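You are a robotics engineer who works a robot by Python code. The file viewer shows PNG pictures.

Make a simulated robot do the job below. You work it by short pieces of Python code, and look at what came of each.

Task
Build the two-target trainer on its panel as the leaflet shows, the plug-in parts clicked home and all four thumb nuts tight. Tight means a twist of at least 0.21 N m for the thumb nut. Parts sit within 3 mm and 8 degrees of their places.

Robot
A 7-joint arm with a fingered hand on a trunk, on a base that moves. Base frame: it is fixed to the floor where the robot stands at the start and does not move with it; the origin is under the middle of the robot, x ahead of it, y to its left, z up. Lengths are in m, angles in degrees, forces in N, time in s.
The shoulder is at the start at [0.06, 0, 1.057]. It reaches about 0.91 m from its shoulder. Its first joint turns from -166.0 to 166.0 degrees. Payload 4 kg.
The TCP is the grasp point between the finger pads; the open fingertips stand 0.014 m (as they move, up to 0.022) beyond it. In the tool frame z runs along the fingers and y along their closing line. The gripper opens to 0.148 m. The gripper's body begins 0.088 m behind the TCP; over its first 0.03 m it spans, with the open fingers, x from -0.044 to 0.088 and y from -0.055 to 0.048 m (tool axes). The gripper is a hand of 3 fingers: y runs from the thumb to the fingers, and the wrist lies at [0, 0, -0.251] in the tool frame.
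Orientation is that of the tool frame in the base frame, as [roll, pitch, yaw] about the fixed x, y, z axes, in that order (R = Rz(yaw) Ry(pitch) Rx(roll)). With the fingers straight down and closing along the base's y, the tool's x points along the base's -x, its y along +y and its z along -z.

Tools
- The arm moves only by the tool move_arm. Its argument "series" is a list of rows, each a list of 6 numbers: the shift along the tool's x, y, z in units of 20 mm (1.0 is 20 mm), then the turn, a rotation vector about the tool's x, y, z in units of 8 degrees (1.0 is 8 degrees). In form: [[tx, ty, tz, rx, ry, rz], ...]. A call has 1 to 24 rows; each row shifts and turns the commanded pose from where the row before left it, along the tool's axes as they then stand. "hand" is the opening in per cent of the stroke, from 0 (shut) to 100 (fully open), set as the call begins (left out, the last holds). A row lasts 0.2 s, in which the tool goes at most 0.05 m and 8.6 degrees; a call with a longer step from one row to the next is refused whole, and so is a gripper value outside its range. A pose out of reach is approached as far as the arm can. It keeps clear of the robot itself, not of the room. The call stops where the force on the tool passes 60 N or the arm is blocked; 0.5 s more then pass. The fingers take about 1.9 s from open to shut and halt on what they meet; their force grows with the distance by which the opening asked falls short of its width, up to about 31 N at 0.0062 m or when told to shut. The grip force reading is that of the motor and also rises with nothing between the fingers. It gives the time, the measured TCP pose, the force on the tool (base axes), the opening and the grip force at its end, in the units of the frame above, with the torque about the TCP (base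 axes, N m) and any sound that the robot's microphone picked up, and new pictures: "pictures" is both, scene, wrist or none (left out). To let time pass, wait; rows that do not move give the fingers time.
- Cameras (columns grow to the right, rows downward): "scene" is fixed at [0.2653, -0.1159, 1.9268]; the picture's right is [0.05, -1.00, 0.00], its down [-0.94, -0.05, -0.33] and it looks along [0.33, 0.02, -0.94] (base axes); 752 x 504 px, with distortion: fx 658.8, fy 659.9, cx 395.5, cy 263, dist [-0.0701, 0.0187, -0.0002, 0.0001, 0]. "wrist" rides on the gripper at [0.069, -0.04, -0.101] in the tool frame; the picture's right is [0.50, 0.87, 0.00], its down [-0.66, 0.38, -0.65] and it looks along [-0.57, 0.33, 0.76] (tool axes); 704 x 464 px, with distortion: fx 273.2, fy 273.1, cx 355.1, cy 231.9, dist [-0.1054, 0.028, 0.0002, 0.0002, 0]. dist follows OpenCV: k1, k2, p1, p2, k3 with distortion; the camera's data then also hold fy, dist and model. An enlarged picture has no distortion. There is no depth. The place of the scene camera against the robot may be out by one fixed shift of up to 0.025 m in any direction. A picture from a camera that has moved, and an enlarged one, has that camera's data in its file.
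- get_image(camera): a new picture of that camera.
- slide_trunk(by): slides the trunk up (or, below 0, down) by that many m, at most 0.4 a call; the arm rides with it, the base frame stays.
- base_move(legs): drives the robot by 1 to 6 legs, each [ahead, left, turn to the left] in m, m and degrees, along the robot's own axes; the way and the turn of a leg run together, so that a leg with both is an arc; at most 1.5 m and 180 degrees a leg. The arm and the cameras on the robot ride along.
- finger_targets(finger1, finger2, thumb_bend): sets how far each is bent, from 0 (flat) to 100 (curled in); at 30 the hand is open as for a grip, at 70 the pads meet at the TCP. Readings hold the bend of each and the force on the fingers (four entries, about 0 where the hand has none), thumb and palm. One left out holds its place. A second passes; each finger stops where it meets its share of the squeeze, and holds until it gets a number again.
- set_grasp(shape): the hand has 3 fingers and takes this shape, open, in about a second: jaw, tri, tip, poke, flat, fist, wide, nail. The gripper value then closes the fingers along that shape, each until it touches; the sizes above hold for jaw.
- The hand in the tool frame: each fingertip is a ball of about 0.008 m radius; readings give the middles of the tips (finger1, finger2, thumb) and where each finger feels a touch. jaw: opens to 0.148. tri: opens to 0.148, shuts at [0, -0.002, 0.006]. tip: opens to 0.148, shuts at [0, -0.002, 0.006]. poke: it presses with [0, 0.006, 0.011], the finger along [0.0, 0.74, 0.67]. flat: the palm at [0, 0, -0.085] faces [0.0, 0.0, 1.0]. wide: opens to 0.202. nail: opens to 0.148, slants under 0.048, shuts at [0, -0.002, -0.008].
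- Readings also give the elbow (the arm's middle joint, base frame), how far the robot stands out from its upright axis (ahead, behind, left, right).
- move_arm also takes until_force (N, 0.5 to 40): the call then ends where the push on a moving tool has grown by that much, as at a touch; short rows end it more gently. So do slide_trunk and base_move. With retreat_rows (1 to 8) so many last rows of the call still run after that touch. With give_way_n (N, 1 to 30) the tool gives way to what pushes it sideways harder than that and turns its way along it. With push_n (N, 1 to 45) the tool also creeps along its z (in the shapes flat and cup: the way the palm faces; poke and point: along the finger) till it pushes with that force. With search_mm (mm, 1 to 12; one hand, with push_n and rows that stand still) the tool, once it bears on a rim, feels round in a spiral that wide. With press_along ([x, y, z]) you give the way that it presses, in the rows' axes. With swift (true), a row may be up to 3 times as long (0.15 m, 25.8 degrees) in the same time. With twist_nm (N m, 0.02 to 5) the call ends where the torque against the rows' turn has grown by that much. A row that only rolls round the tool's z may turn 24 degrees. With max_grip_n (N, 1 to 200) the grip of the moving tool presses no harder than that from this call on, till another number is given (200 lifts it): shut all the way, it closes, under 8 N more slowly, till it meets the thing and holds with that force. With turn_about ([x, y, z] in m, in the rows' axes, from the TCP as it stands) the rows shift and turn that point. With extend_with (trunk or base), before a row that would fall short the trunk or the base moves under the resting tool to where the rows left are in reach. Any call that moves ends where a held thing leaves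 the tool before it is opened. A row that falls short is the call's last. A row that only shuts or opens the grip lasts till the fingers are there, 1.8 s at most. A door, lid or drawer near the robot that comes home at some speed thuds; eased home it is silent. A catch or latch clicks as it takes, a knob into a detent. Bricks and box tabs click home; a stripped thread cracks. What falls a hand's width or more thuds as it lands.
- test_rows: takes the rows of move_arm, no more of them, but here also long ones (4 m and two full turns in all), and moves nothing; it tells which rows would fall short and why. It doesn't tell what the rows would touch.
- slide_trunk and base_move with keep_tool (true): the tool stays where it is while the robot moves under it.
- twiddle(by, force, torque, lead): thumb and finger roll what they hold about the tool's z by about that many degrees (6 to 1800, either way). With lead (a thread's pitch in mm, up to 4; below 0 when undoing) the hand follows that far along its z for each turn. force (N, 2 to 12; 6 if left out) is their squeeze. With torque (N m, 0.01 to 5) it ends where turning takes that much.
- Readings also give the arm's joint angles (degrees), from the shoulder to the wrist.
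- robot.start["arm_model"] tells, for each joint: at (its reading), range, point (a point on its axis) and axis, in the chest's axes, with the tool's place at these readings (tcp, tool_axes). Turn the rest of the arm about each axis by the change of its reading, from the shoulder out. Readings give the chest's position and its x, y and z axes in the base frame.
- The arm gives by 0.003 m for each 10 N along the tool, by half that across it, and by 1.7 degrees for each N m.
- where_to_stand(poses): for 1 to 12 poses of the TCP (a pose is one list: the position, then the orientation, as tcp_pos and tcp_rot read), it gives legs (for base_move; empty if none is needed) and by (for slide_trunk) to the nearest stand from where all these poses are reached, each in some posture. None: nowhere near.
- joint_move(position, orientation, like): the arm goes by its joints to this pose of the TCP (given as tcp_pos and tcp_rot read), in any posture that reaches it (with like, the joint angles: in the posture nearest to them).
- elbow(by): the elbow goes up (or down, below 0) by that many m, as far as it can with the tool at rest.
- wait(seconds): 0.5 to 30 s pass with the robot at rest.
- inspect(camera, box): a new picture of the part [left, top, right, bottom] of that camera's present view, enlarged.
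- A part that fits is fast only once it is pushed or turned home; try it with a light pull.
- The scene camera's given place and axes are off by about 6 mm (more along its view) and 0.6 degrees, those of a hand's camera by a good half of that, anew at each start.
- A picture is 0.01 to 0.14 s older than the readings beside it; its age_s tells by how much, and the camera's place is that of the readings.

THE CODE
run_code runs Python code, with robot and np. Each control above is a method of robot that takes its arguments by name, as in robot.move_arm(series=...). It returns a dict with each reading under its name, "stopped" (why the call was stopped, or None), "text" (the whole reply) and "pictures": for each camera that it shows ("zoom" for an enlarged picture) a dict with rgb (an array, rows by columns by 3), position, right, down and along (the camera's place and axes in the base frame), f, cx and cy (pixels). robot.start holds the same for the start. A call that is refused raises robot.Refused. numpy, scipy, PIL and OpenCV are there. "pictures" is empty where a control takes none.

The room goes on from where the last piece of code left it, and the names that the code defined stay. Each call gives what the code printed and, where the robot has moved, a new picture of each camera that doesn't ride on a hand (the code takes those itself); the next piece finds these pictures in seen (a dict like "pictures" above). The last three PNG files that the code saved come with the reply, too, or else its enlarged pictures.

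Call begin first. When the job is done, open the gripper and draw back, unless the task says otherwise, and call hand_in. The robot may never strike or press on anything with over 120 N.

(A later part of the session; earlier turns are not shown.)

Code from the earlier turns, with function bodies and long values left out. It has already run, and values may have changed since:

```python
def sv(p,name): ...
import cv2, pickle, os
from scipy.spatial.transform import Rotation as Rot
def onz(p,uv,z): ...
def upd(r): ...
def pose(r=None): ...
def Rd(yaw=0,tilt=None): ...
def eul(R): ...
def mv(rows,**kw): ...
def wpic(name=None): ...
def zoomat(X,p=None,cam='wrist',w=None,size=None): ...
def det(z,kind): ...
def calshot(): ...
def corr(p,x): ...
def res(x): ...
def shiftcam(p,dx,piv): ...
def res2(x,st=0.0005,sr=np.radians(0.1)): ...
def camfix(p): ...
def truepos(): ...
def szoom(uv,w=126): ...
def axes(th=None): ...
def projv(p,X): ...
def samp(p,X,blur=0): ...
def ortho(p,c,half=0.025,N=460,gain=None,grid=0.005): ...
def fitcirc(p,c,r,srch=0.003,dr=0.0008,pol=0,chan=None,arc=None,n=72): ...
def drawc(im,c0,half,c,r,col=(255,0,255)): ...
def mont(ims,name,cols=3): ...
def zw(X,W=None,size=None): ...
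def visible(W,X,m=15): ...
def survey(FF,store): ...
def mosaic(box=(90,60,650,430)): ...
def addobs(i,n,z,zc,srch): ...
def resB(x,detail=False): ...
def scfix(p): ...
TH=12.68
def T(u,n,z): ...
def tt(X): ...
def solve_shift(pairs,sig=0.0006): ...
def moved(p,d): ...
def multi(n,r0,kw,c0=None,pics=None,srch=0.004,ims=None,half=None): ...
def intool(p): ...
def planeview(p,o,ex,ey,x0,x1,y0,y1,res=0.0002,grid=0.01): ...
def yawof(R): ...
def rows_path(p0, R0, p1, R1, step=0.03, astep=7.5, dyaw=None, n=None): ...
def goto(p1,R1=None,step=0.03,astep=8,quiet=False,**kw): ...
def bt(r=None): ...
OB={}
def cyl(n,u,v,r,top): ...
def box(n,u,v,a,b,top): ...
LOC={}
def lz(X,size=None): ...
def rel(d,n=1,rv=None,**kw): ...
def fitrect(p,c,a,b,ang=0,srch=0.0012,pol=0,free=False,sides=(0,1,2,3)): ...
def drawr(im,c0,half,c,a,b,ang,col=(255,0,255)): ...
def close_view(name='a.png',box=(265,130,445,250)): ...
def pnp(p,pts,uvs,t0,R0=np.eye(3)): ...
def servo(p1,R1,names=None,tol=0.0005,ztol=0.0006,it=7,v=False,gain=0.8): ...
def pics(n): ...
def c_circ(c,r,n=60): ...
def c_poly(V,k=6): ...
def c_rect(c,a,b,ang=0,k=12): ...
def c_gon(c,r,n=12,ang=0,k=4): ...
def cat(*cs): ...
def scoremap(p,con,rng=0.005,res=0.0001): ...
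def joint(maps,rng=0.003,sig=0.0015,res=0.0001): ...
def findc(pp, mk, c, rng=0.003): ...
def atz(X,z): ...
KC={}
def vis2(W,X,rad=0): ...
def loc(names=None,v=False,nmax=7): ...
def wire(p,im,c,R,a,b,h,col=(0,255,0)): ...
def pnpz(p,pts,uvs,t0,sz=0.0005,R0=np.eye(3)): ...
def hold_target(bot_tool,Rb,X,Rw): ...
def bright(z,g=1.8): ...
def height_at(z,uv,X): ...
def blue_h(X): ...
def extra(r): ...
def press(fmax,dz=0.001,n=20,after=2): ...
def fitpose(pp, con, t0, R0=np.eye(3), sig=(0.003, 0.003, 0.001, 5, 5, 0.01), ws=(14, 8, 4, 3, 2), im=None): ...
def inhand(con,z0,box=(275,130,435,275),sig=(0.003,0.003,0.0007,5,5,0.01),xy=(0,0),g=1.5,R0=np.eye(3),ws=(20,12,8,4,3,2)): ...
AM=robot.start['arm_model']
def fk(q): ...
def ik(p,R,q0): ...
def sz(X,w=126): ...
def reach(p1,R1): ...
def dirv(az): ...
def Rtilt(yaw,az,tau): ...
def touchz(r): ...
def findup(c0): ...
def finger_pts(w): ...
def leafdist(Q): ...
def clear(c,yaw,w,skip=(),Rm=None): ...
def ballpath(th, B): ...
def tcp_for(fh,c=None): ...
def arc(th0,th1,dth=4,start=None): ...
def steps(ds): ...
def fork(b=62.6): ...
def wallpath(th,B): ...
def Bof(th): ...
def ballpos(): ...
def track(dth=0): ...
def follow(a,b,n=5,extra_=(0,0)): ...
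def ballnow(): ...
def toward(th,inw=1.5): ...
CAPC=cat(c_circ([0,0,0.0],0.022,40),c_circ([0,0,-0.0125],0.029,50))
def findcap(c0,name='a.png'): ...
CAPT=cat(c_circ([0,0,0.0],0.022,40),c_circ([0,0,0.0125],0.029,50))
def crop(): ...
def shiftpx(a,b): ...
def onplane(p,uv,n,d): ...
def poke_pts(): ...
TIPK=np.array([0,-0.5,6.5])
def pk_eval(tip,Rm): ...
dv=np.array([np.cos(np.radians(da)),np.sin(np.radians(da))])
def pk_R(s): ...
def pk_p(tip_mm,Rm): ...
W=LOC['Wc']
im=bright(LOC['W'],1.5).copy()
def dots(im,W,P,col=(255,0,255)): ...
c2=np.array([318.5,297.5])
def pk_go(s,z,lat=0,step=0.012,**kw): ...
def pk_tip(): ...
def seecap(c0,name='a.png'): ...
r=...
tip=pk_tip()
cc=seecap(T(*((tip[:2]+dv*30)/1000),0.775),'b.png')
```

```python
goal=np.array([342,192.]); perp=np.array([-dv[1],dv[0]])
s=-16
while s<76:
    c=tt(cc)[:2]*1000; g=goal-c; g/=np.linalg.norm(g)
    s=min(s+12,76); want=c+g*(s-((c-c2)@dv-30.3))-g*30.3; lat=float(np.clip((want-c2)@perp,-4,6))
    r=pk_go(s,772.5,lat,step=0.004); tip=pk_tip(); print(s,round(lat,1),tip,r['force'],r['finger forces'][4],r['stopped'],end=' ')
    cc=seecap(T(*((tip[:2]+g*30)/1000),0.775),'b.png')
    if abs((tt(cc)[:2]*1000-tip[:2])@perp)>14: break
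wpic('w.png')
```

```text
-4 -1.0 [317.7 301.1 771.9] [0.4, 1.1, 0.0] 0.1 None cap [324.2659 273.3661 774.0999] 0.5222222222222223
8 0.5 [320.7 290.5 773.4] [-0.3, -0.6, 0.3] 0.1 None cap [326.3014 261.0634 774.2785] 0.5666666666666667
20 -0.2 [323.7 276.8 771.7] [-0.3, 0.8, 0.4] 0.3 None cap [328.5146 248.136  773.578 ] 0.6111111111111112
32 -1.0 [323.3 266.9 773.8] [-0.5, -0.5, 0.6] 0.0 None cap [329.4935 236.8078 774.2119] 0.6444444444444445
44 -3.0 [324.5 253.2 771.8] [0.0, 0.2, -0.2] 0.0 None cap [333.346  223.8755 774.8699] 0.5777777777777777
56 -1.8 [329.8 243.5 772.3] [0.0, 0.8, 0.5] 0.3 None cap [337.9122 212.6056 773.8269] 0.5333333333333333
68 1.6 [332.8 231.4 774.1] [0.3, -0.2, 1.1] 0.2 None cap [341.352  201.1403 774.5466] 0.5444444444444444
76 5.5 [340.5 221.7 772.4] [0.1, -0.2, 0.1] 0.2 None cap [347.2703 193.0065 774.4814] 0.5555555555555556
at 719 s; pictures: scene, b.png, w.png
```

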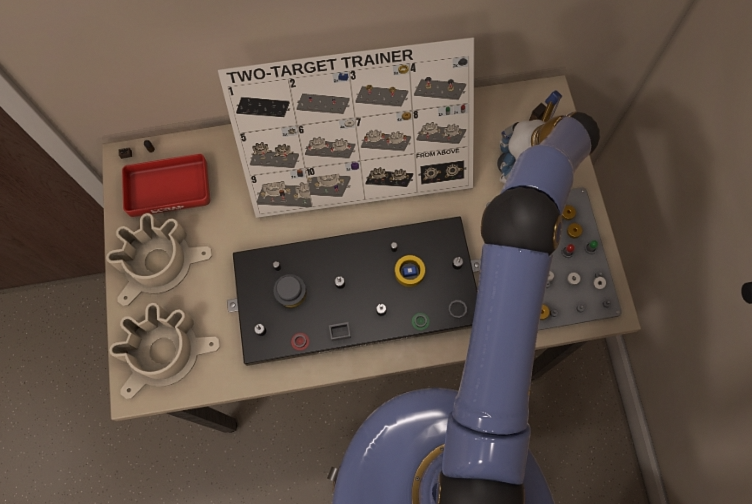

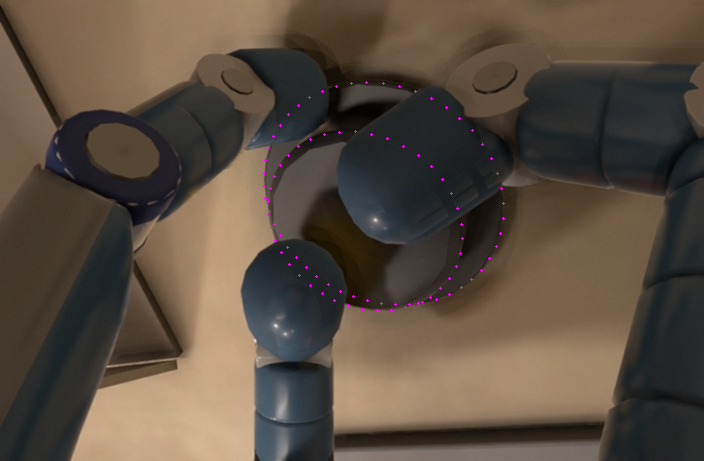

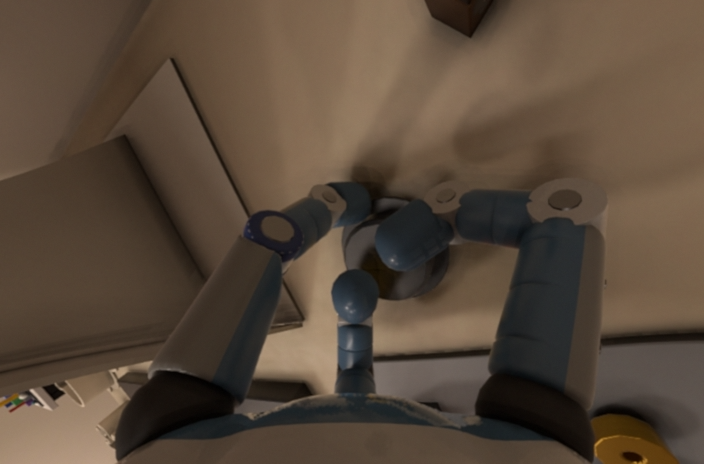

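```python
rel(dirv(102)*0.006,n=2)
rel([0,0,0.06],n=4)
goto(T(0.39,0.09,0.89),Rd(TH+120))
r=upd(robot.set_grasp(shape='tip')); mv([[0]*6]*4,hand=42)
OB.pop('cap1',None); cyl('capL',-109,-0.8,29,815)
for yw in range(-180,180,15):
    print(yw,clear(np.array([347.3,193,779.9]),yw,62,skip=('table',)),clear(np.array([347.3,193,840]),yw,62,skip=('table',)),clear(np.array([108.1,0.7,818]),yw,62,skip=('ringR','blueR','bossR')))
```

```text
t=722.3 T=[390.5  92.9 889.6] yaw-TH=120.0 tilt=(-0.0,0.7) F=(0.3,-0.2,-0.4) Tq=[-0.01, -0.01, 0.01] w=0.0001 g=0.0 q7=97.7 stop=None
-180 (10.6, 'leaflet') (17.6, 'leaflet') (21.7, 'panel')
-165 (9.0, 'leaflet') (0.8, 'leaflet') (19.7, 'pinR')
-150 (-11.4, 'leaflet') (1.5, 'leaflet') (10.8, 'pinR')
-135 (-12.2, 'leaflet') (17.7, 'leaflet') (4.7, 'pinR')
-120 (7.1, 'leaflet') (37.1, 'leaflet') (4.4, 'pinR')
-105 (26.5, 'leaflet') (30.1, 'leaflet') (9.9, 'pinR')
-90 (25.7, 'tray') (18.2, 'leaflet') (18.8, 'pinR')
-75 (18.1, 'leaflet') (15.2, 'leaflet') (21.7, 'panel')
-60 (10.6, 'leaflet') (22.9, 'leaflet') (21.7, 'panel')
-45 (15.3, 'leaflet') (33.3, 'leaflet') (19.7, 'pinR')
-30 (27.8, 'leaflet') (43.5, 'leaflet') (10.8, 'pinR')
-15 (37.1, 'tray') (53.1, 'leaflet') (4.7, 'pinR')
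0 (30.9, 'tray') (45.0, 'leaflet') (4.4, 'pinR')
15 (27.0, 'tray') (30.1, 'leaflet') (9.9, 'pinR')
30 (25.7, 'tray') (18.2, 'leaflet') (18.8, 'pinR')
45 (18.1, 'leaflet') (15.2, 'leaflet') (21.7, 'panel')
60 (10.6, 'leaflet') (22.9, 'leaflet') (21.7, 'panel')
75 (15.3, 'leaflet') (33.3, 'leaflet') (19.7, 'pinR')
90 (27.8, 'leaflet') (43.5, 'leaflet') (10.8, 'pinR')
105 (37.1, 'tray') (53.1, 'leaflet') (4.7, 'pinR')
120 (30.9, 'tray') (45.0, 'leaflet') (4.4, 'pinR')
135 (27.0, 'tray') (30.1, 'leaflet') (9.9, 'pinR')
150 (25.7, 'tray') (18.2, 'leaflet') (18.8, 'pinR')
165 (18.1, 'leaflet') (15.2, 'leaflet') (21.7, 'panel')
at 726 s; pictures: scene
```

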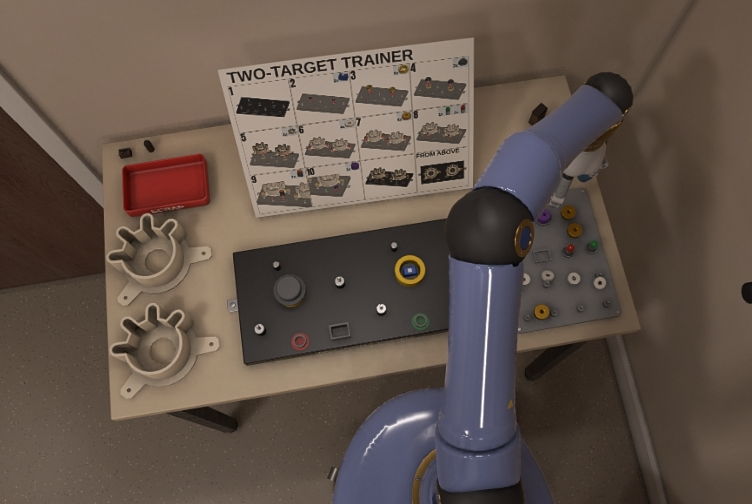

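```python
Rg=Rd(TH+105)
goto(T(0.349,0.18,0.85),Rg)
goto(T(0.3473,0.193,0.812),Rg,step=0.012)
loc(v=True); cc=findcap(T(0.3473,0.193,0.775),'a.png'); wpic('w.png'); print(LOC['used'])
```

```text
t=727.2 T=[346.5 179.8 848.5] yaw-TH=105.0 tilt=(0.1,-0.2) F=(1.1,-0.6,1.1) Tq=[-0.04, 0.01, 0.02] w=0.0621 g=0.0 q7=124.6 stop=None
t=728.3 T=[348.1 192.2 811.7] yaw-TH=105.1 tilt=(0.0,-0.1) F=(-0.2,0.2,0.1) Tq=[0.01, -0.01, -0.03] w=0.0621 g=0.2 q7=126.1 stop=None
loc [348.72 189.56 810.38] yaw 104.99 tilt 0.13 -0.16 ['nest1:0.39'] d [-0.7 -0.5 -0.2]
cap [347.8855 190.2325 774.2084] 0.7444444444444445
['nest1:0.39']
at 728 s; pictures: scene, a.png, w.png
```

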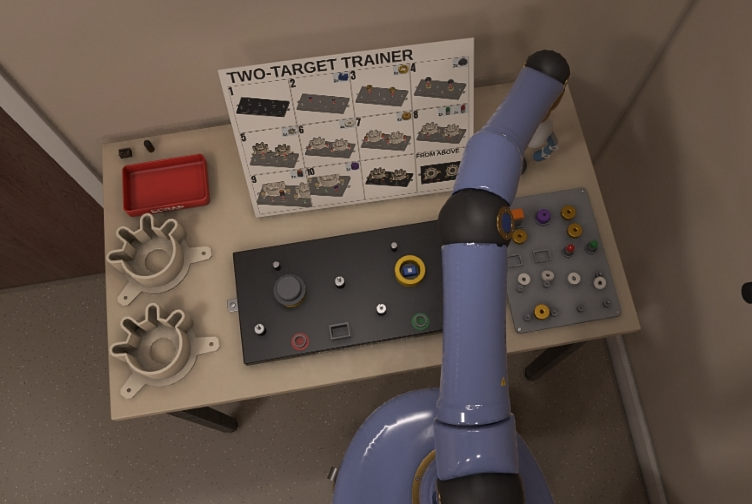

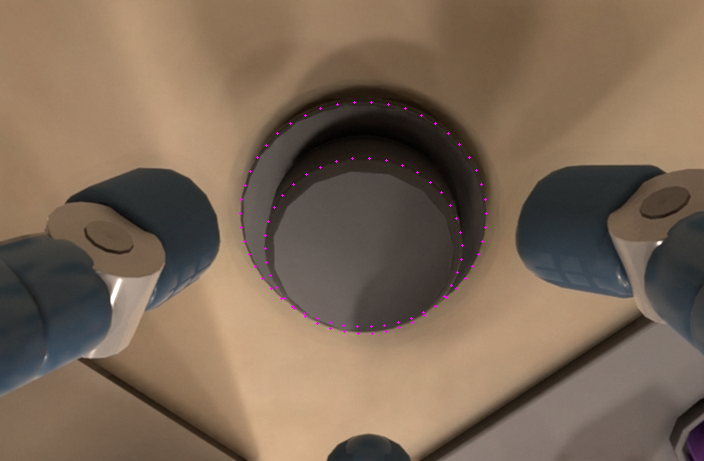

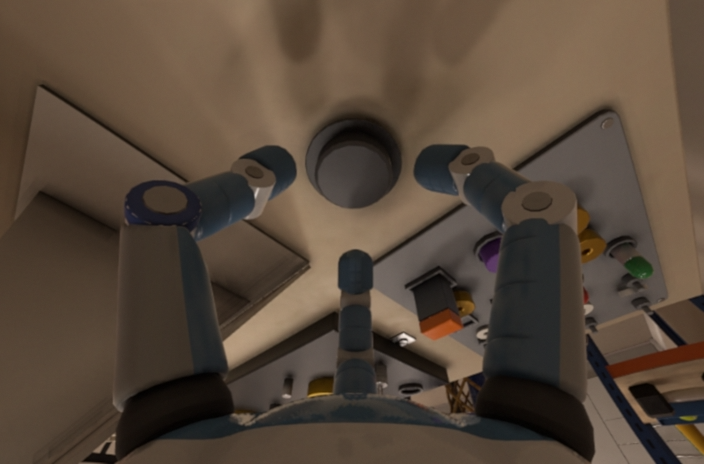

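```python
mv([[0]*6]*2,hand=34)
rel(atz(cc,0.79)-LOC['p']+[0,0,cc[2]-0.775],n=4,rest=1)
for k,zt in enumerate([0.010,0.0062,0.0050]):
    p,R=pose()
    t,Rb,im=inhand(CAPT,p[2]-0.775,sig=(0.003,0.003,0.003,0.5,0.5,0.01))
    r=rel(R@(t-np.array([0,0,zt])),n=2,rest=2); print(np.round(tt(r['tcp_pos'])*1000,1),r['mean force'],r['finger forces'])
t,Rb,im=inhand(CAPT,0.005,sig=(0.003,0.003,0.003,0.5,0.5,0.01)); sv(im,'a.png'); bt(r)
```

```text
inhand [ 0.38 -0.5  15.64] [ 0.  -0.3 -0. ] 0.62
[347.6 193.  785.9] [0.23, -0.23, 0.06] [0.0, 0.0, 0.1, 0.0, 0.0, 0.0]
inhand [-1.27  0.2  10.54] [-0.4 -0.6  0. ] 0.72
[344.9 191.5 779.2] [0.41, 0.23, 0.13] [0.1, 0.0, 0.1, 0.0, 0.1, 0.0]
inhand [ 0.14 -0.59  5.46] [-0.  0. -0.] 0.64
[346.2 193.  780. ] [0.27, 0.12, -0.2] [0.0, 0.1, 0.0, 0.0, 0.0, 0.1]
inhand [-0.26  0.3   5.01] [ 0.   0.1 -0. ] 0.69
t=733.6 T=[346.2 193.  780. ] yaw-TH=105.1 tilt=(0.1,-0.1) F=(-0.4,-0.4,-0.2) Tq=[0.01, -0.02, -0.02] w=0.0509 g=0.0 q7=126.1 stop=None | mean force: [0.27, 0.12, -0.2]
at 734 s; pictures: scene, a.png
```

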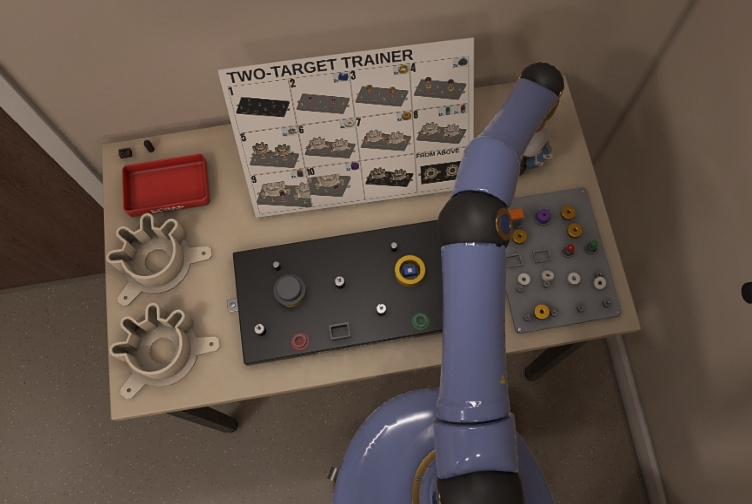

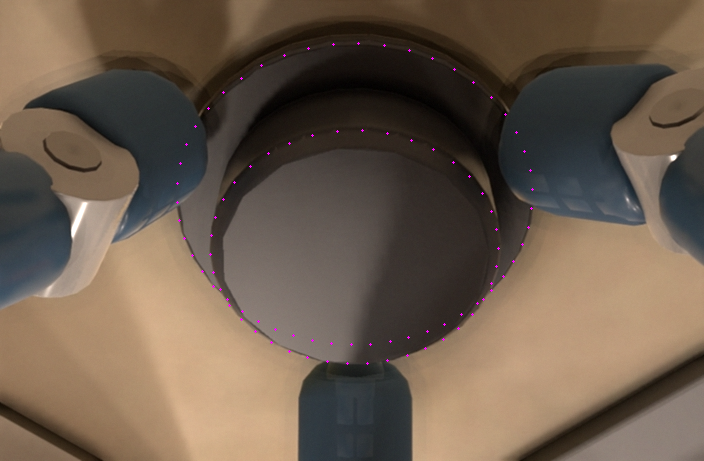

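```python
rel([0,0,-0.0006],rest=1)
r=mv([[0]*6]*3,hand=0,max_grip_n=4); bt(r)
r=mv([[0]*6]*3); bt(r)
t,Rb,im0=inhand(CAPT,0.0048,sig=(0.003,0.003,0.002,3,3,0.01))
r=rel([0,0,0.008],n=3,rest=1); bt(r)
t,Rb,im=inhand(CAPT,0.0048,sig=(0.003,0.003,0.002,3,3,0.01)); mont([im0,im],'a.png')
```

```text
t=735.3 T=[346.1 192.9 780.4] yaw-TH=105.1 tilt=(0.0,-0.1) F=(-0.5,-0.8,1.2) Tq=[0.0, -0.01, -0.02] w=0.0406 g=4.3 q7=126.1 stop=None | mean force: [-0.11, -0.02, 0.36] | touch: [[0.0197, 0.0098, 0.0074], [-0.0197, 0.0108, 0.0083], [0.0004, -0.0219, 0.0065]]
t=736.0 T=[346.1 192.9 780.4] yaw-TH=105.1 tilt=(0.0,-0.1) F=(-0.3,0.7,0.6) Tq=[0.02, 0.01, -0.01] w=0.0406 g=3.5 q7=126.1 stop=None | mean force: [-0.1, 0.3, 0.9] | touch: [[0.0199, 0.0107, 0.0068], [-0.0205, 0.0107, 0.0075], [0.0, -0.0216, 0.0061]]
inhand [-0.43  0.66  5.58] [ 0.2  0.1 -0. ] 0.67
t=736.9 T=[345.7 192.6 787.3] yaw-TH=105.1 tilt=(0.1,-0.1) F=(-0.0,0.7,0.9) Tq=[0.01, 0.01, 0.02] w=0.0403 g=3.9 q7=126.0 stop=None | touch: [[0.0206, 0.0106, 0.0057], [-0.0195, 0.011, 0.0065], [0.0005, -0.0219, 0.0059]]
inhand [0.61 0.18 4.67] [ 0.4  0.2 -0. ] 0.71
at 737 s; pictures: scene, a.png
```

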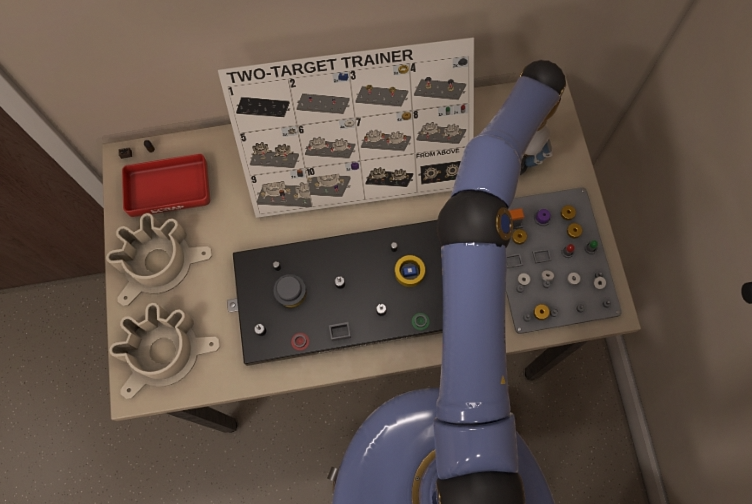

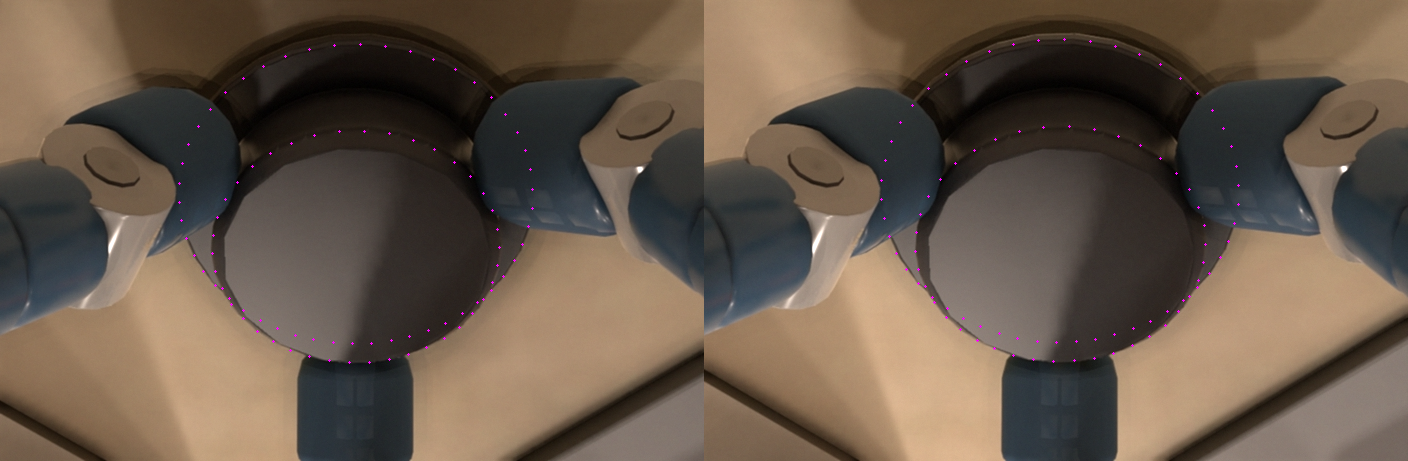

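```python
way=[(345,185,812,105),(342,172,838,105),(325,135,838,103),(295,100,838,100),(255,75,836,92),(210,58,833,84),(165,42,830,76),(132,20,828,70),(108.1,0.7,828,68)]
for w_ in way: print(w_,clear(np.array(w_[:3],float),w_[3],41))
z2=crop()
for u,n,z,yw in way:
    r=goto(T(u/1000,n/1000,z/1000),Rd(TH+yw),step=0.007,astep=2,quiet=True)
    s=shiftpx(z2,crop()); print(np.round(tt(r['tcp_pos'])*1000,1),s,r['width'],r['gripper_force'],extra(r))
    if r['width']<0.0392: break
t,Rb,im=inhand(CAPT,0.005); sv(im,'a.png'); wpic('w.png'); bt(r)
```

```text
(345, 185, 812, 105) (37.8, 'table')
(342, 172, 838, 105) (53.5, 'leaflet')
(325, 135, 838, 103) (33.5, 'orange')
(295, 100, 838, 100) (15.2, 'orange')
(255, 75, 836, 92) (21.8, 'orange')
(210, 58, 833, 84) (36.3, 'stud4')
(165, 42, 830, 76) (10.9, 'stud4')
(132, 20, 828, 70) (13.8, 'ringR')
(108.1, 0.7, 828, 68) (13.8, 'ringR')
[345.  184.  811.6] (7, 2, 398, 398) 0.0403 3.9 []
[342.7 173.5 839.7] (7, 3, 398, 398) 0.0396 3.7 []
[324.6 135.5 838. ] (7, 2, 398, 398) 0.0397 4.1 []
[295.   98.1 837.4] (7, 2, 398, 398) 0.0397 4.2 []
[255.8  74.9 835.9] (7, 2, 398, 398) 0.0396 3.8 []
[209.   58.7 831.4] (7, 7, 398, 398) 0.0396 3.8 []
[165.4  41.8 832. ] (7, 1, 398, 397) 0.0396 4.2 []
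[132.8  19.5 827.8] (7, 1, 398, 398) 0.0396 3.7 []
[107.3   1.6 827.1] (7, 14, 398, 398) 0.0396 3.7 []
inhand [0.49 0.21 4.46] [1.9 0.5 0. ] 0.62
t=751.5 T=[107.3   1.6 827.1] yaw-TH=68.4 tilt=(0.1,0.2) F=(0.6,0.3,0.0) Tq=[0.04, 0.03, 0.0] w=0.0396 g=3.7 q7=160.6 stop=None | touch: [[0.0184, 0.012, 0.0059], [-0.0186, 0.0108, 0.0063], [-0.0001, -0.022, 0.0061]]
at 751 s; pictures: scene, a.png, w.png
```

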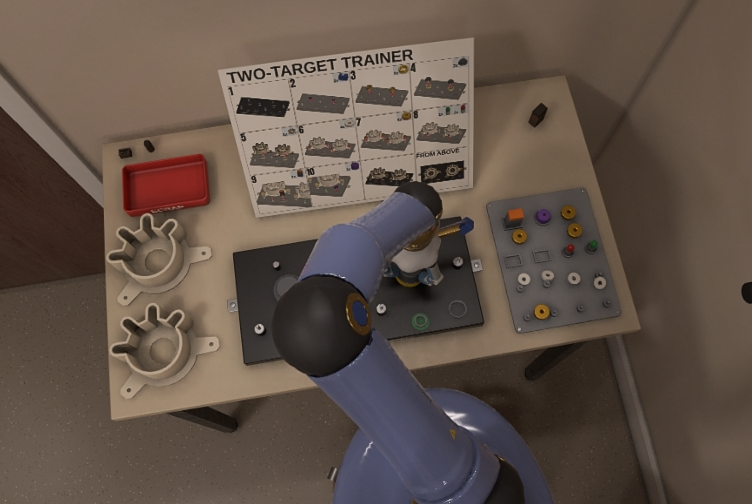

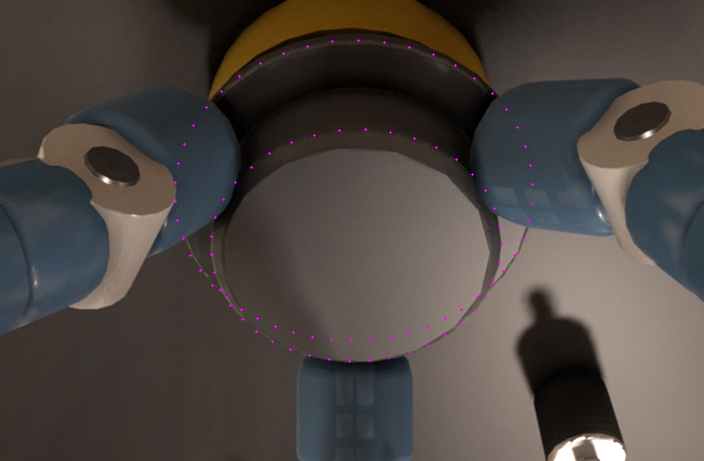

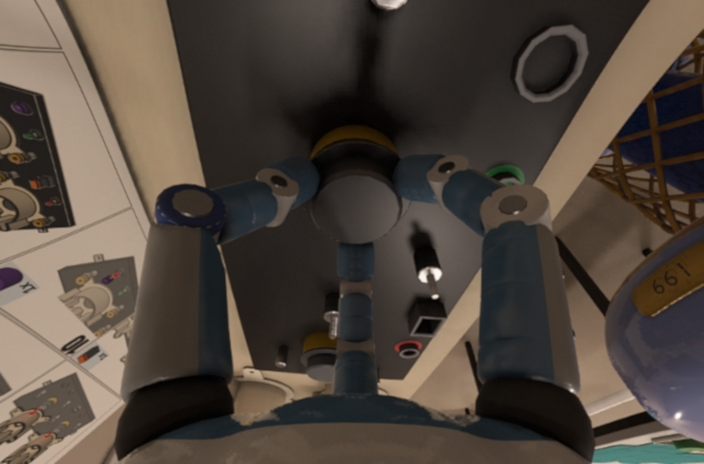

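```python
for k in ['blueR','ringR']: 
    if k in KC: globals()['KC_'+k]=KC.pop(k)
Rp=Rd(TH+68)
bot=t+Rb@np.array([0,0,0.017]); print(bot)
X=T(0.1081,0.0007,0.801); pt=X-Rp@bot; print(tt(pt))
loc(v=True)
rel(pt-LOC['p'],n=2,rest=1)
servo(pt,Rp,it=4)
close_view('a.png')
r=press(2.0,dz=0.001,n=9); bt(r); close_view('b.png'); loc(v=True)
```

```text
[ 0.0006 -0.0003  0.0214]
[0.1074 0.0006 0.8224]
loc [108.38  -0.12 826.13] yaw 68.32 tilt -0.01 0.20 ['sp4:0.17', 'buzz:0.63', 'sockG:0.18', 'st3:0.83', 'green:0.24', 'sp3:0.52', 'st2:0.49', 'sp2:0.31', 'rect:0.60'] d [0.1 0.7 0.4]
servo 2 [-0.31 -0.28 -0.16] ang 0.25 ['buzz:0.83', 'sockG:0.23', 'st3:0.86', 'green:0.24', 'sp3:0.53', 'st2:0.49', 'sp2:0.30', 'rect:0.68']
822.3 [-0.15, 0.23, -0.38] []
822.5 [-0.01, 0.11, 0.14] []
820.6 [0.25, 0.25, 0.0] []
819.3 [0.57, 0.15, -0.26] []
818.1 [-0.07, -0.12, 0.84] []
817.9 [0.01, -0.18, 3.47] []
t=757.3 T=[107.9   2.2 817.9] yaw-TH=67.9 tilt=(0.0,0.1) F=(-0.3,-0.2,3.7) Tq=[0.02, 0.07, 0.05] w=0.0396 g=3.6 q7=160.2 stop=None | mean force: [0.01, -0.18, 3.47] | touch: [[0.0191, 0.012, 0.008], [-0.0202, 0.012, 0.0089], [0.0007, -0.0213, 0.0056]]
loc [107.39   1.18 817.59] yaw 67.73 tilt 0.09 0.19 ['buzz:0.63', 'sockG:0.20', 'st3:0.85', 'green:0.21', 'sp3:0.51', 'st2:0.24', 'sp2:0.29', 'rect:0.56'] d [-0.   0.3  0.7]
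at 757 s; pictures: scene, a.png, b.png
```

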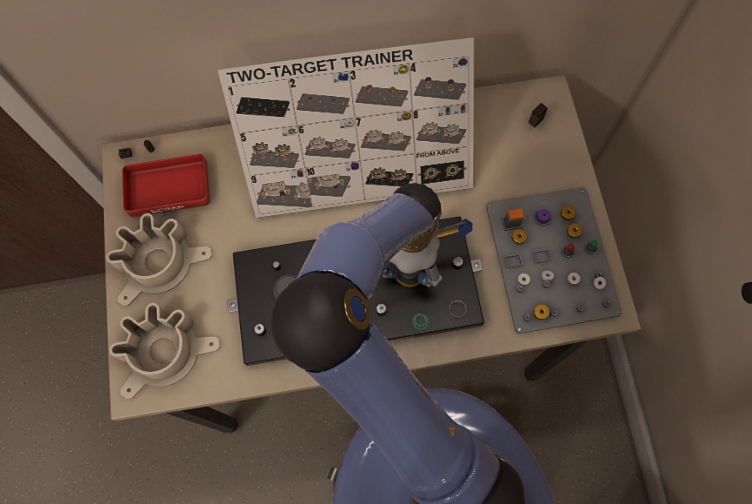

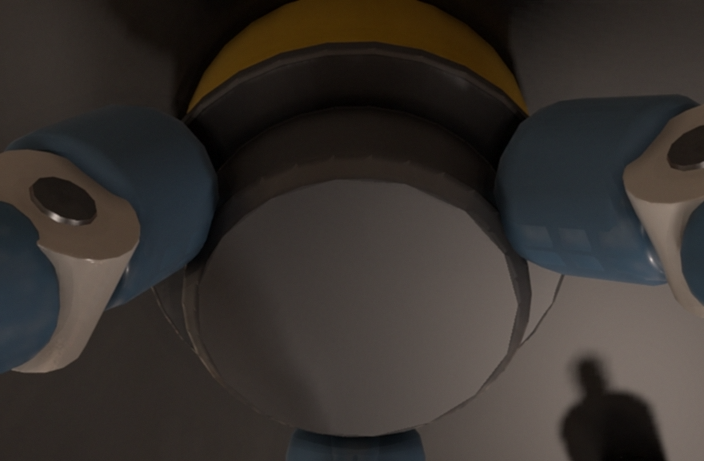

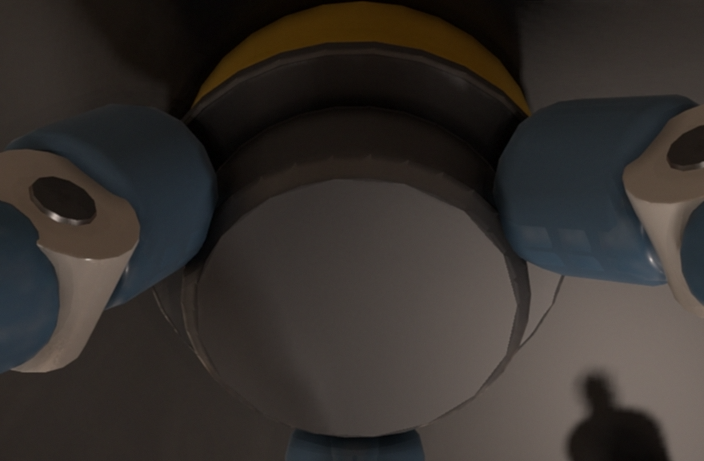

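```python
rel([0,0,0.001],rest=1)
r=mv([[0]*6]*3,hand=42); bt(r)
r=rel([0,0,0.045],n=4,rest=1); bt(r)
loc(v=True)
z=lz(T(0.108,0,0.805),0.09); im=bright(z,1.5)
t,R,q=fitpose(z,CAPC,T(0.108,0,0.813),sig=(0.004,0.004,0.003,4,4,0.01),ws=(20,14,8,4,3,2),im=im); print('cap',tt(t)*1000,Rot.from_matrix(R).as_rotvec(degrees=True),q); sv(im,'a.png')
capR=t
sv(sz(T(-0.3528,-0.063,0.78),126),'b.png'); sv(sz(T(-0.3528,0.109,0.78),126),'c.png')
```

```text
t=759.6 T=[107.8   2.2 817.7] yaw-TH=67.9 tilt=(0.1,0.2) F=(0.2,0.9,-0.8) Tq=[-0.02, 0.03, 0.0] w=0.0609 g=0.1 q7=160.2 stop=None | mean force: [-0.08, 0.18, 0.33]
t=760.9 T=[107.    1.  861.9] yaw-TH=67.9 tilt=(0.1,0.2) F=(-0.6,-0.2,0.1) Tq=[-0.02, 0.02, -0.02] w=0.0609 g=0.1 q7=165.1 stop=None
loc [107.03   1.26 861.33] yaw 67.82 tilt 0.04 0.19 ['sp4:0.17', 'buzz:0.79', 'st3:0.87', 'sockG:0.18', 'green:0.31', 'sp3:0.55', 'st2:0.62', 'sp2:0.28'] d [-0.8  0.5 -0.1]
cap [107.4884   0.9731 812.0304] [-1.1879 -1.2641  0.    ] 0.6777777777777778
at 761 s; pictures: scene, a.png, b.png, c.png
```

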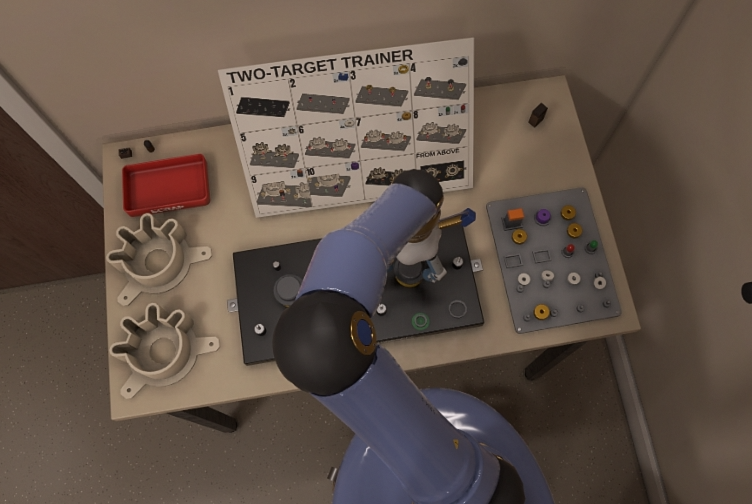

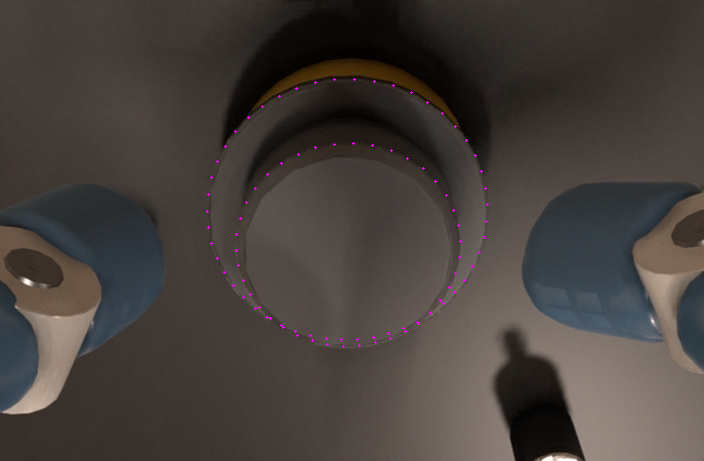

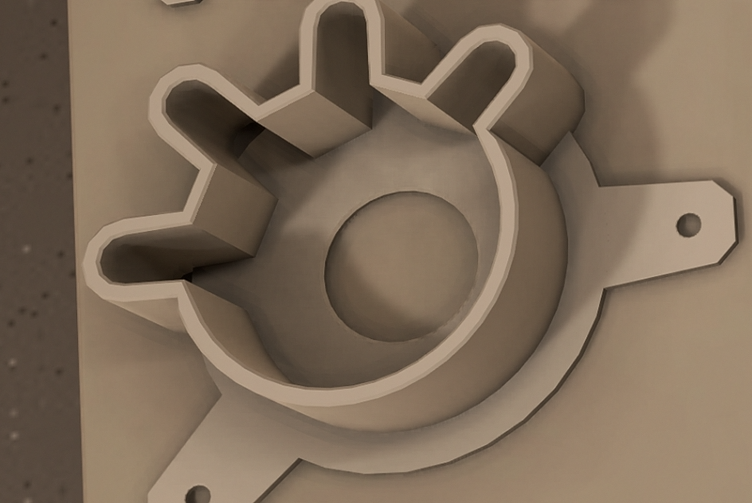

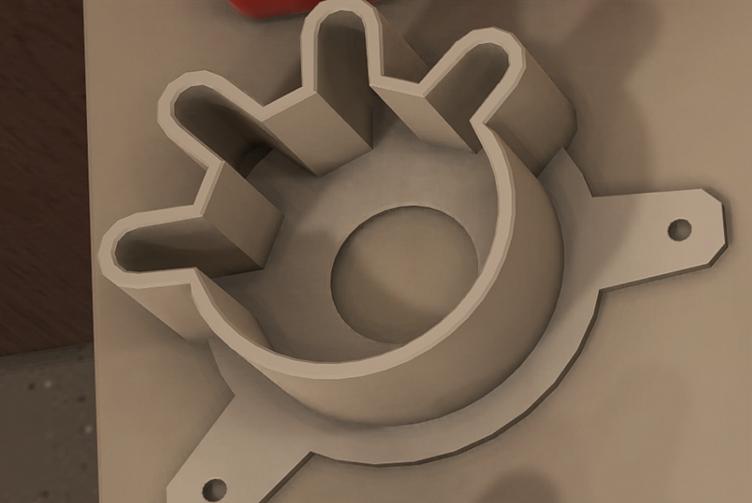

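```python
KC['capR']=(CAPC[0]+T(0.1075,0.001,0.8130),)+tuple(CAPC[1:]); cyl('capR',107.5,1,29,815)
goto(T(0.05,-0.02,0.93),Rd(TH+110))
goto(T(0.0,-0.02,0.93),Rd(TH-160))
goto(T(-0.03,-0.02,0.93),Rd(TH-70))
r=upd(robot.base_move(legs=[[0,0.1,0]])); print(r['text']); 
loc(v=True); wpic('w.png'); print(AM['range'])
```

```text
t=762.4 T=[ 50.6 -18.3 929.7] yaw-TH=110.2 tilt=(0.2,0.2) F=(0.1,-0.1,-0.5) Tq=[0.02, 0.02, 0.02] w=0.0605 g=0.0 q7=146.5 stop=None
t=765.3 T=[  1.2 -21.3 931.4] yaw-TH=-160.1 tilt=(-0.2,-0.1) F=(1.0,0.4,1.0) Tq=[0.0, -0.01, 0.02] w=0.0606 g=0.0 q7=73.8 stop=None
t=768.0 T=[-29.7 -20.9 930.1] yaw-TH=-70.1 tilt=(0.3,-0.1) F=(0.1,0.9,-0.7) Tq=[0.03, 0.01, -0.01] w=0.0606 g=0.1 q7=-4.3 stop=None
t: 769.5
tcp_pos: [0.5471, 0.0876, 0.9295]
tcp_rot: [-179.8, 0.0, 122.5]
force: [1.4, -1.1, -0.4]
torque: [-0.01, 0.03, -0.02]
width: 0.0606
gripper_force: 0.1
shape: tip
bend: [53.0, 53.0, 54.0]
finger forces: [0.1, 0.0, 0.0, 0.0, 0.0, 0.1]
fingertips: [[0.0334, 0.019, 0.0066], [-0.0343, 0.0186, 0.0061], [0.0, -0.0392, 0.0072]]
joint angles: [-38.1, 17.5, -18.4, 114.7, 7.2, 49.0, -4.5]
elbow: [0.3143, -0.0417, 1.3657]
trunk travel left (down, up): [-0.491, 0.099]
robot x, y, heading: [0.1605, -0.1498, 12.3]
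stands out: [0.491, 0.346, 0.32, 0.309]
chest position: [0.1599, -0.1503, 1.057]
chest axes: [[0.9769, 0.2136, -0.0001], [-0.2136, 0.9769, -0.0004], [0.0, 0.0004, 1.0]]
loc [-130.46  -18.74  929.41] yaw -70.16 tilt 0.08 -0.25 ['st1:0.90', 'sp1:0.50', 'sockR:0.74', 'red:0.74', 'pinL:0.75', 'st2:0.56', 'rect:0.69', 'sp2:0.57'] d [ 0.8 -1.2 -0. ]
[[-164.0, 164.0], [-84.0, 118.0], [-147.0, 147.0], [2.0, 147.0], [-164.0, 164.0], [-115.0, 115.0], [-172.0, 172.0]]
at 769 s; pictures: scene, w.png
```

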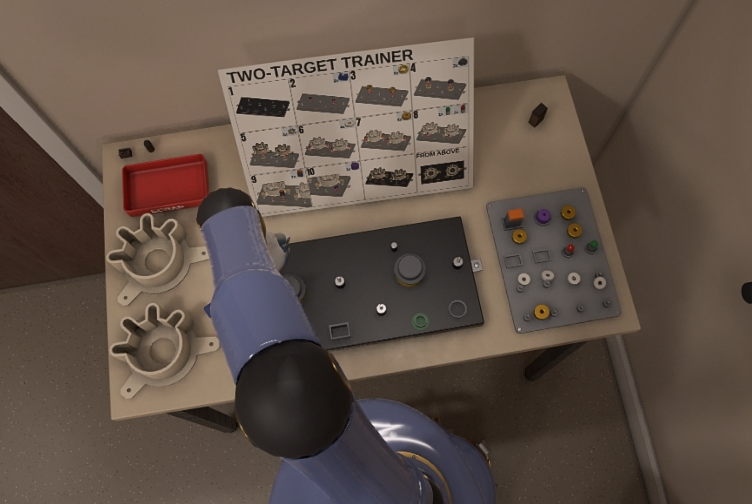

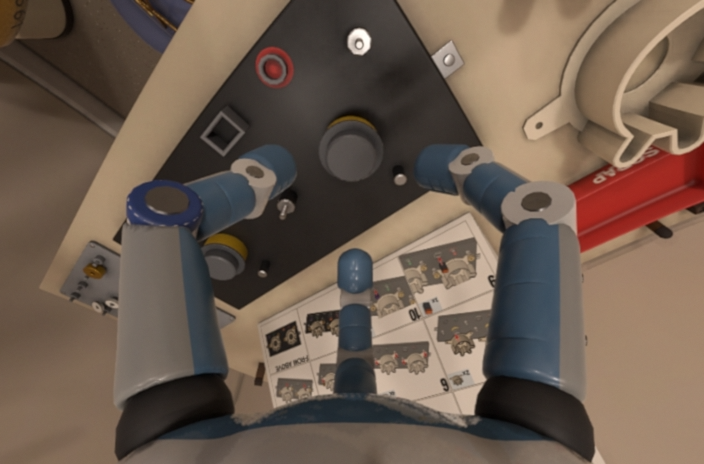

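```python
mv([[0]*6]*3,hand=80)
Rh=Rd(TH-7.5)
goto(T(-0.28,-0.063,0.90),Rh)
loc(v=True); HV=[]
def grab(cs,sizes):
    return [lz(c,s) for c,s in zip(cs,sizes)]
hc=T(-0.3528,-0.0632,0.78); h0=T(-0.2648,-0.0632,0.761); h1=T(-0.415,-0.1254,0.761)
HV.append(grab([hc,h0,h1],[0.2,0.05,0.05])); wpic('w0.png')
goto(T(-0.3528,-0.0632,0.85),Rh)
loc(v=True); HV.append(grab([hc,h0,h1],[0.2,0.05,0.05])); wpic('w.png')
mont([z['rgb'] for v in HV for z in v],'a.png')
```

```text
t=773.2 T=[-278.7  -63.6  900.9] yaw-TH=-7.2 tilt=(0.3,0.1) F=(-0.8,-0.4,0.1) Tq=[0.0, 0.0, -0.03] w=0.1178 g=0.1 q7=-40.1 stop=None
loc [-277.81  -63.29  899.13] yaw -7.26 tilt 0.31 0.20 ['st1:0.80', 'sp1:0.57', 'red:0.29', 'capL:0.13'] d [-0.3 -0.1  0.1]
t=774.3 T=[-353.3  -60.6  849.9] yaw-TH=-7.9 tilt=(-0.1,-0.1) F=(-0.1,0.4,0.0) Tq=[0.03, 0.02, -0.02] w=0.1178 g=0.0 q7=-33.1 stop=None
loc [-352.66  -61.88  848.53] yaw -8.03 tilt -0.10 -0.05 ['sp1:0.35', 'pinL:0.32'] d [0.1 1.1 0.6]
at 774 s; pictures: scene, w0.png, w.png
```

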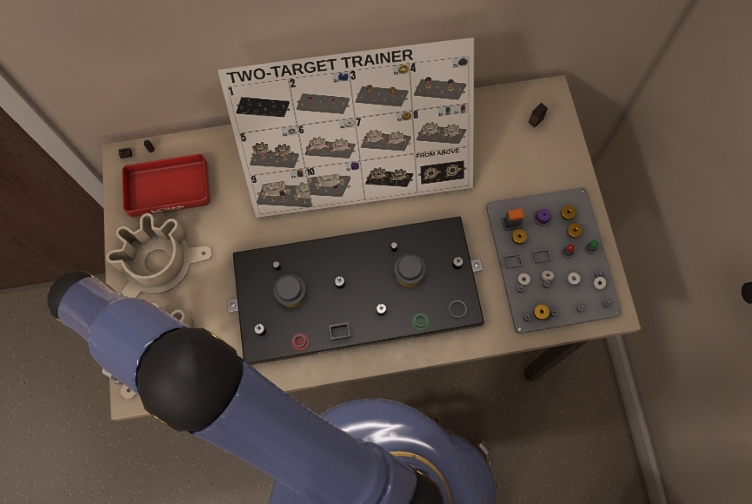

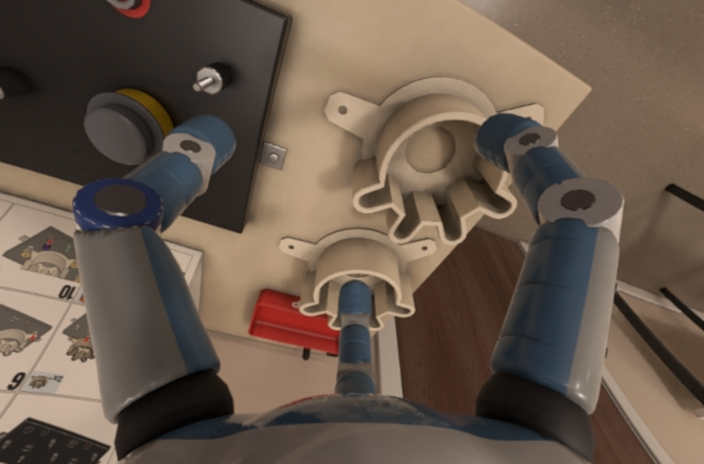

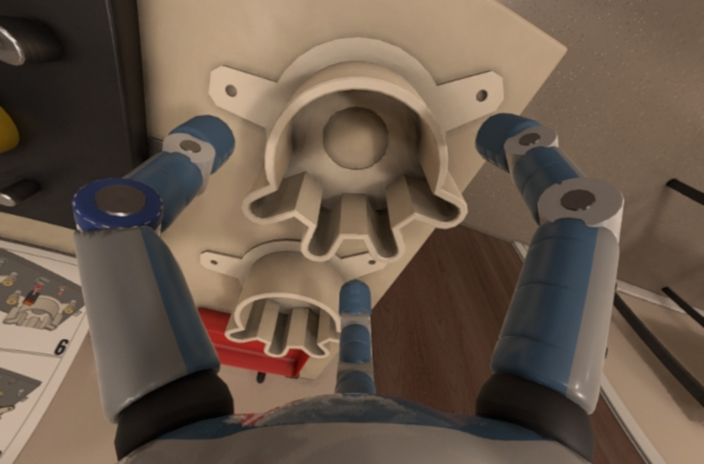

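```python
mont([z['rgb'] for v in HV for z in v],'a.png')
```

```text
at 774 s; pictures: none, as the robot has not moved
```

```python
mont([z['rgb'] for v in HV for z in v],'a2.png')
hs=[]
for k,h in [(1,h0),(2,h1)]:
    for v in HV:
        c,r_,q=fitcirc(v[k],h,0.0035,srch=0.004,dr=0.001); print(k,np.round(tt(c)*1000,2),round(r_*1000,2),q)
for z in [0.800,0.804,0.808,0.812]:
    o=[]
    for v in HV:
        c,r_,q=fitcirc(v[0],atz(hc,z),0.051,srch=0.008,dr=0.002,arc=(TH+205,TH+380)); o.append((np.round(tt(c)[:2]*1000,1),round(r_*1000,1),round(q,2)))
    print(z,o)
```

```text
1 [-264.2   -65.41  761.  ] 3.75 1.0
1 [-264.28  -65.37  761.  ] 3.76 1.0
2 [-416.81 -123.01  761.  ] 4.27 0.2777777777777778
2 [-417.14 -123.53  761.  ] 3.75 0.9305555555555556
0.8 [(array([-361.2,  -57.4]), np.float64(51.2), 0.68), (array([-357.2,  -55.4]), np.float64(52.4), 0.68)]
0.804 [(array([-358.9,  -59. ]), np.float64(50.2), 0.68), (array([-356.4,  -57.5]), np.float64(51.0), 0.67)]
0.808 [(array([-356.6,  -60.5]), np.float64(49.2), 0.68), (array([-355.4,  -59.6]), np.float64(49.6), 0.68)]
0.812 [(array([-354.4,  -62.1]), np.float64(48.2), 0.67), (array([-354.5,  -61.7]), np.float64(48.2), 0.67)]
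at 774 s; pictures: none, as the robot has not moved
```

```python
hc=T(-0.3542,-0.0622,0.8125)
a=ortho(HV[1][0],hc,half=0.085,N=680,grid=0.01); b=ortho(HV[0][0],hc,half=0.085,N=680,grid=0.01)
mont([a,b],'a.png')
mont([HV[1][1]['rgb'],HV[1][2]['rgb']],'b.png')
```

```text
at 774 s; pictures: a.png, b.png
```

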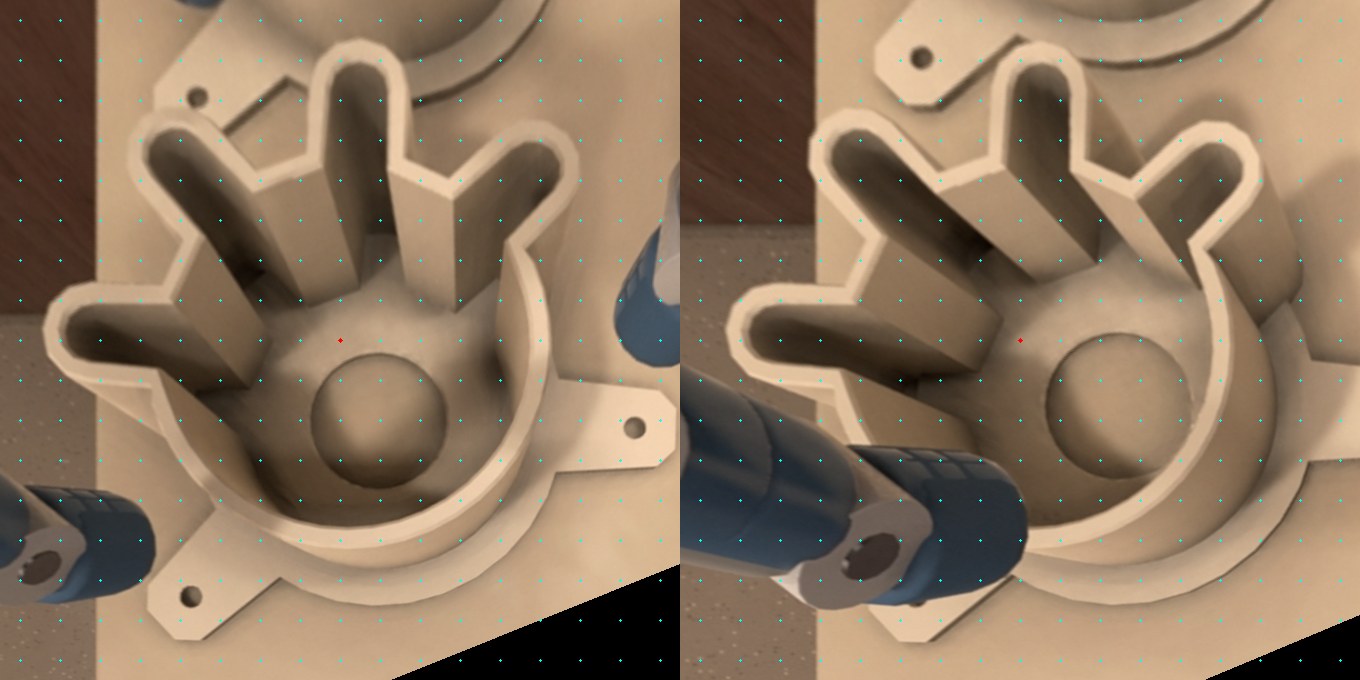

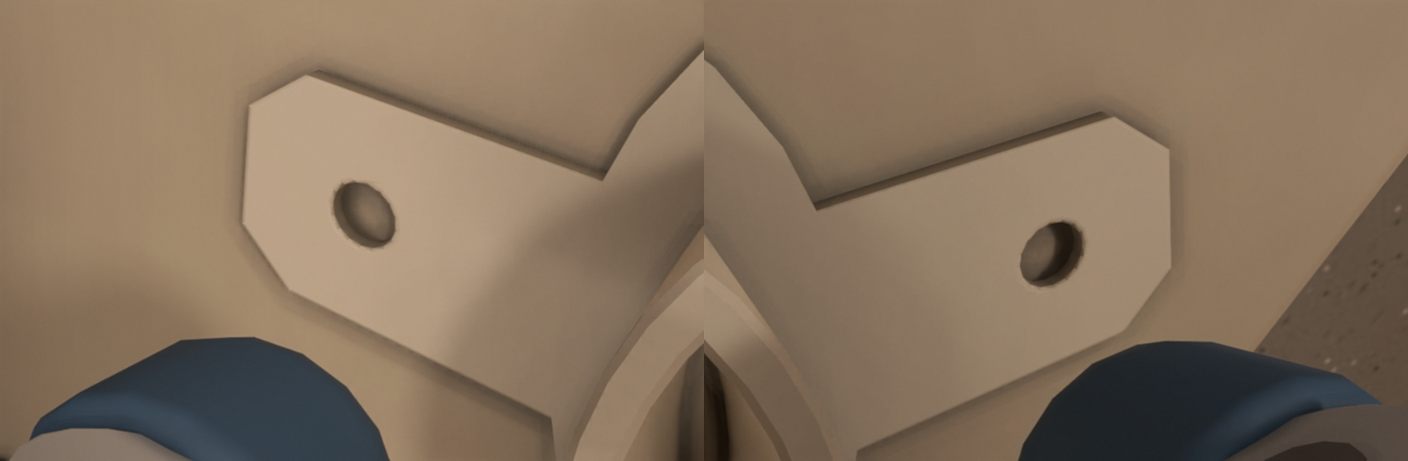

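```python
v=HV[1]
H0,r0,_=fitcirc(v[1],atz(h0,0.762),0.0037,srch=0.004,dr=0.001); H1,r1,_=fitcirc(v[2],atz(h1,0.762),0.0037,srch=0.004,dr=0.001)
print(tt(H0)*1000,tt(H1)*1000,np.linalg.norm(H0-H1)*1000,r0,r1)
def frame2(H0,H1):
    d=H0-H1; a=np.degrees(np.arctan2(d[1],d[0]))-22.5; Rz=Rot.from_euler('z',a,degrees=True).as_matrix()
    return (H0+H1)/2-Rz@np.array([(88.1-62.3)/2,-62.3/2,0])/1000,Rz,a-TH
hN,RhN,aN=frame2(H0,H1); print(tt(hN)*1000,aN)
for z,pts in [(v[1],[(604,180),(307,75),(249,105),(242,223),(288,291),(552,417)]),(v[2],[(857-704,450),(1126-704,330),(1171-704,267),(1170-704,151),(1114-704,116),(817-704,210)])]:
    for uv in pts:
        q=RhN.T@(onz(z,uv,0.762)-hN)*1000
        if z is v[2]: q=Rot.from_euler('z',-225,degrees=True).as_matrix()@q
        print(np.round(q,2))
c,r_,q=fitcirc(v[0],hN,0.0235,srch=0.003,dr=0.002); print(RhN.T@(c-hN)*1000,r_,q)
sv(v[0],'a.png')
```

```text
[-264.591  -65.733  762.   ] [-416.6414 -123.5848  762.    ] 162.68418340864991 0.0037440451695531516 0.0037333930784277073
[-352.6033  -63.1464  762.    ] -91.66928548749505
[ 61.12 -16.03   0.  ]
[ 95.96 -12.92   0.  ]
[102.1  -6.9   0. ]
[102.12   7.12   0.  ]
[96.14 13.27  0.  ]
[61.27 15.83  0.  ]
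[ 61.36 -16.01   0.  ]
[ 96.6  -13.02   0.  ]
[102.19  -7.11   0.  ]
[102.28   6.66   0.  ]
[96.12 12.98  0.  ]
[61.42 15.86  0.  ]
[ 0.3277 -0.2137  0.    ] 0.02335657140175197 0.9583333333333334
at 774 s; pictures: a.png
```

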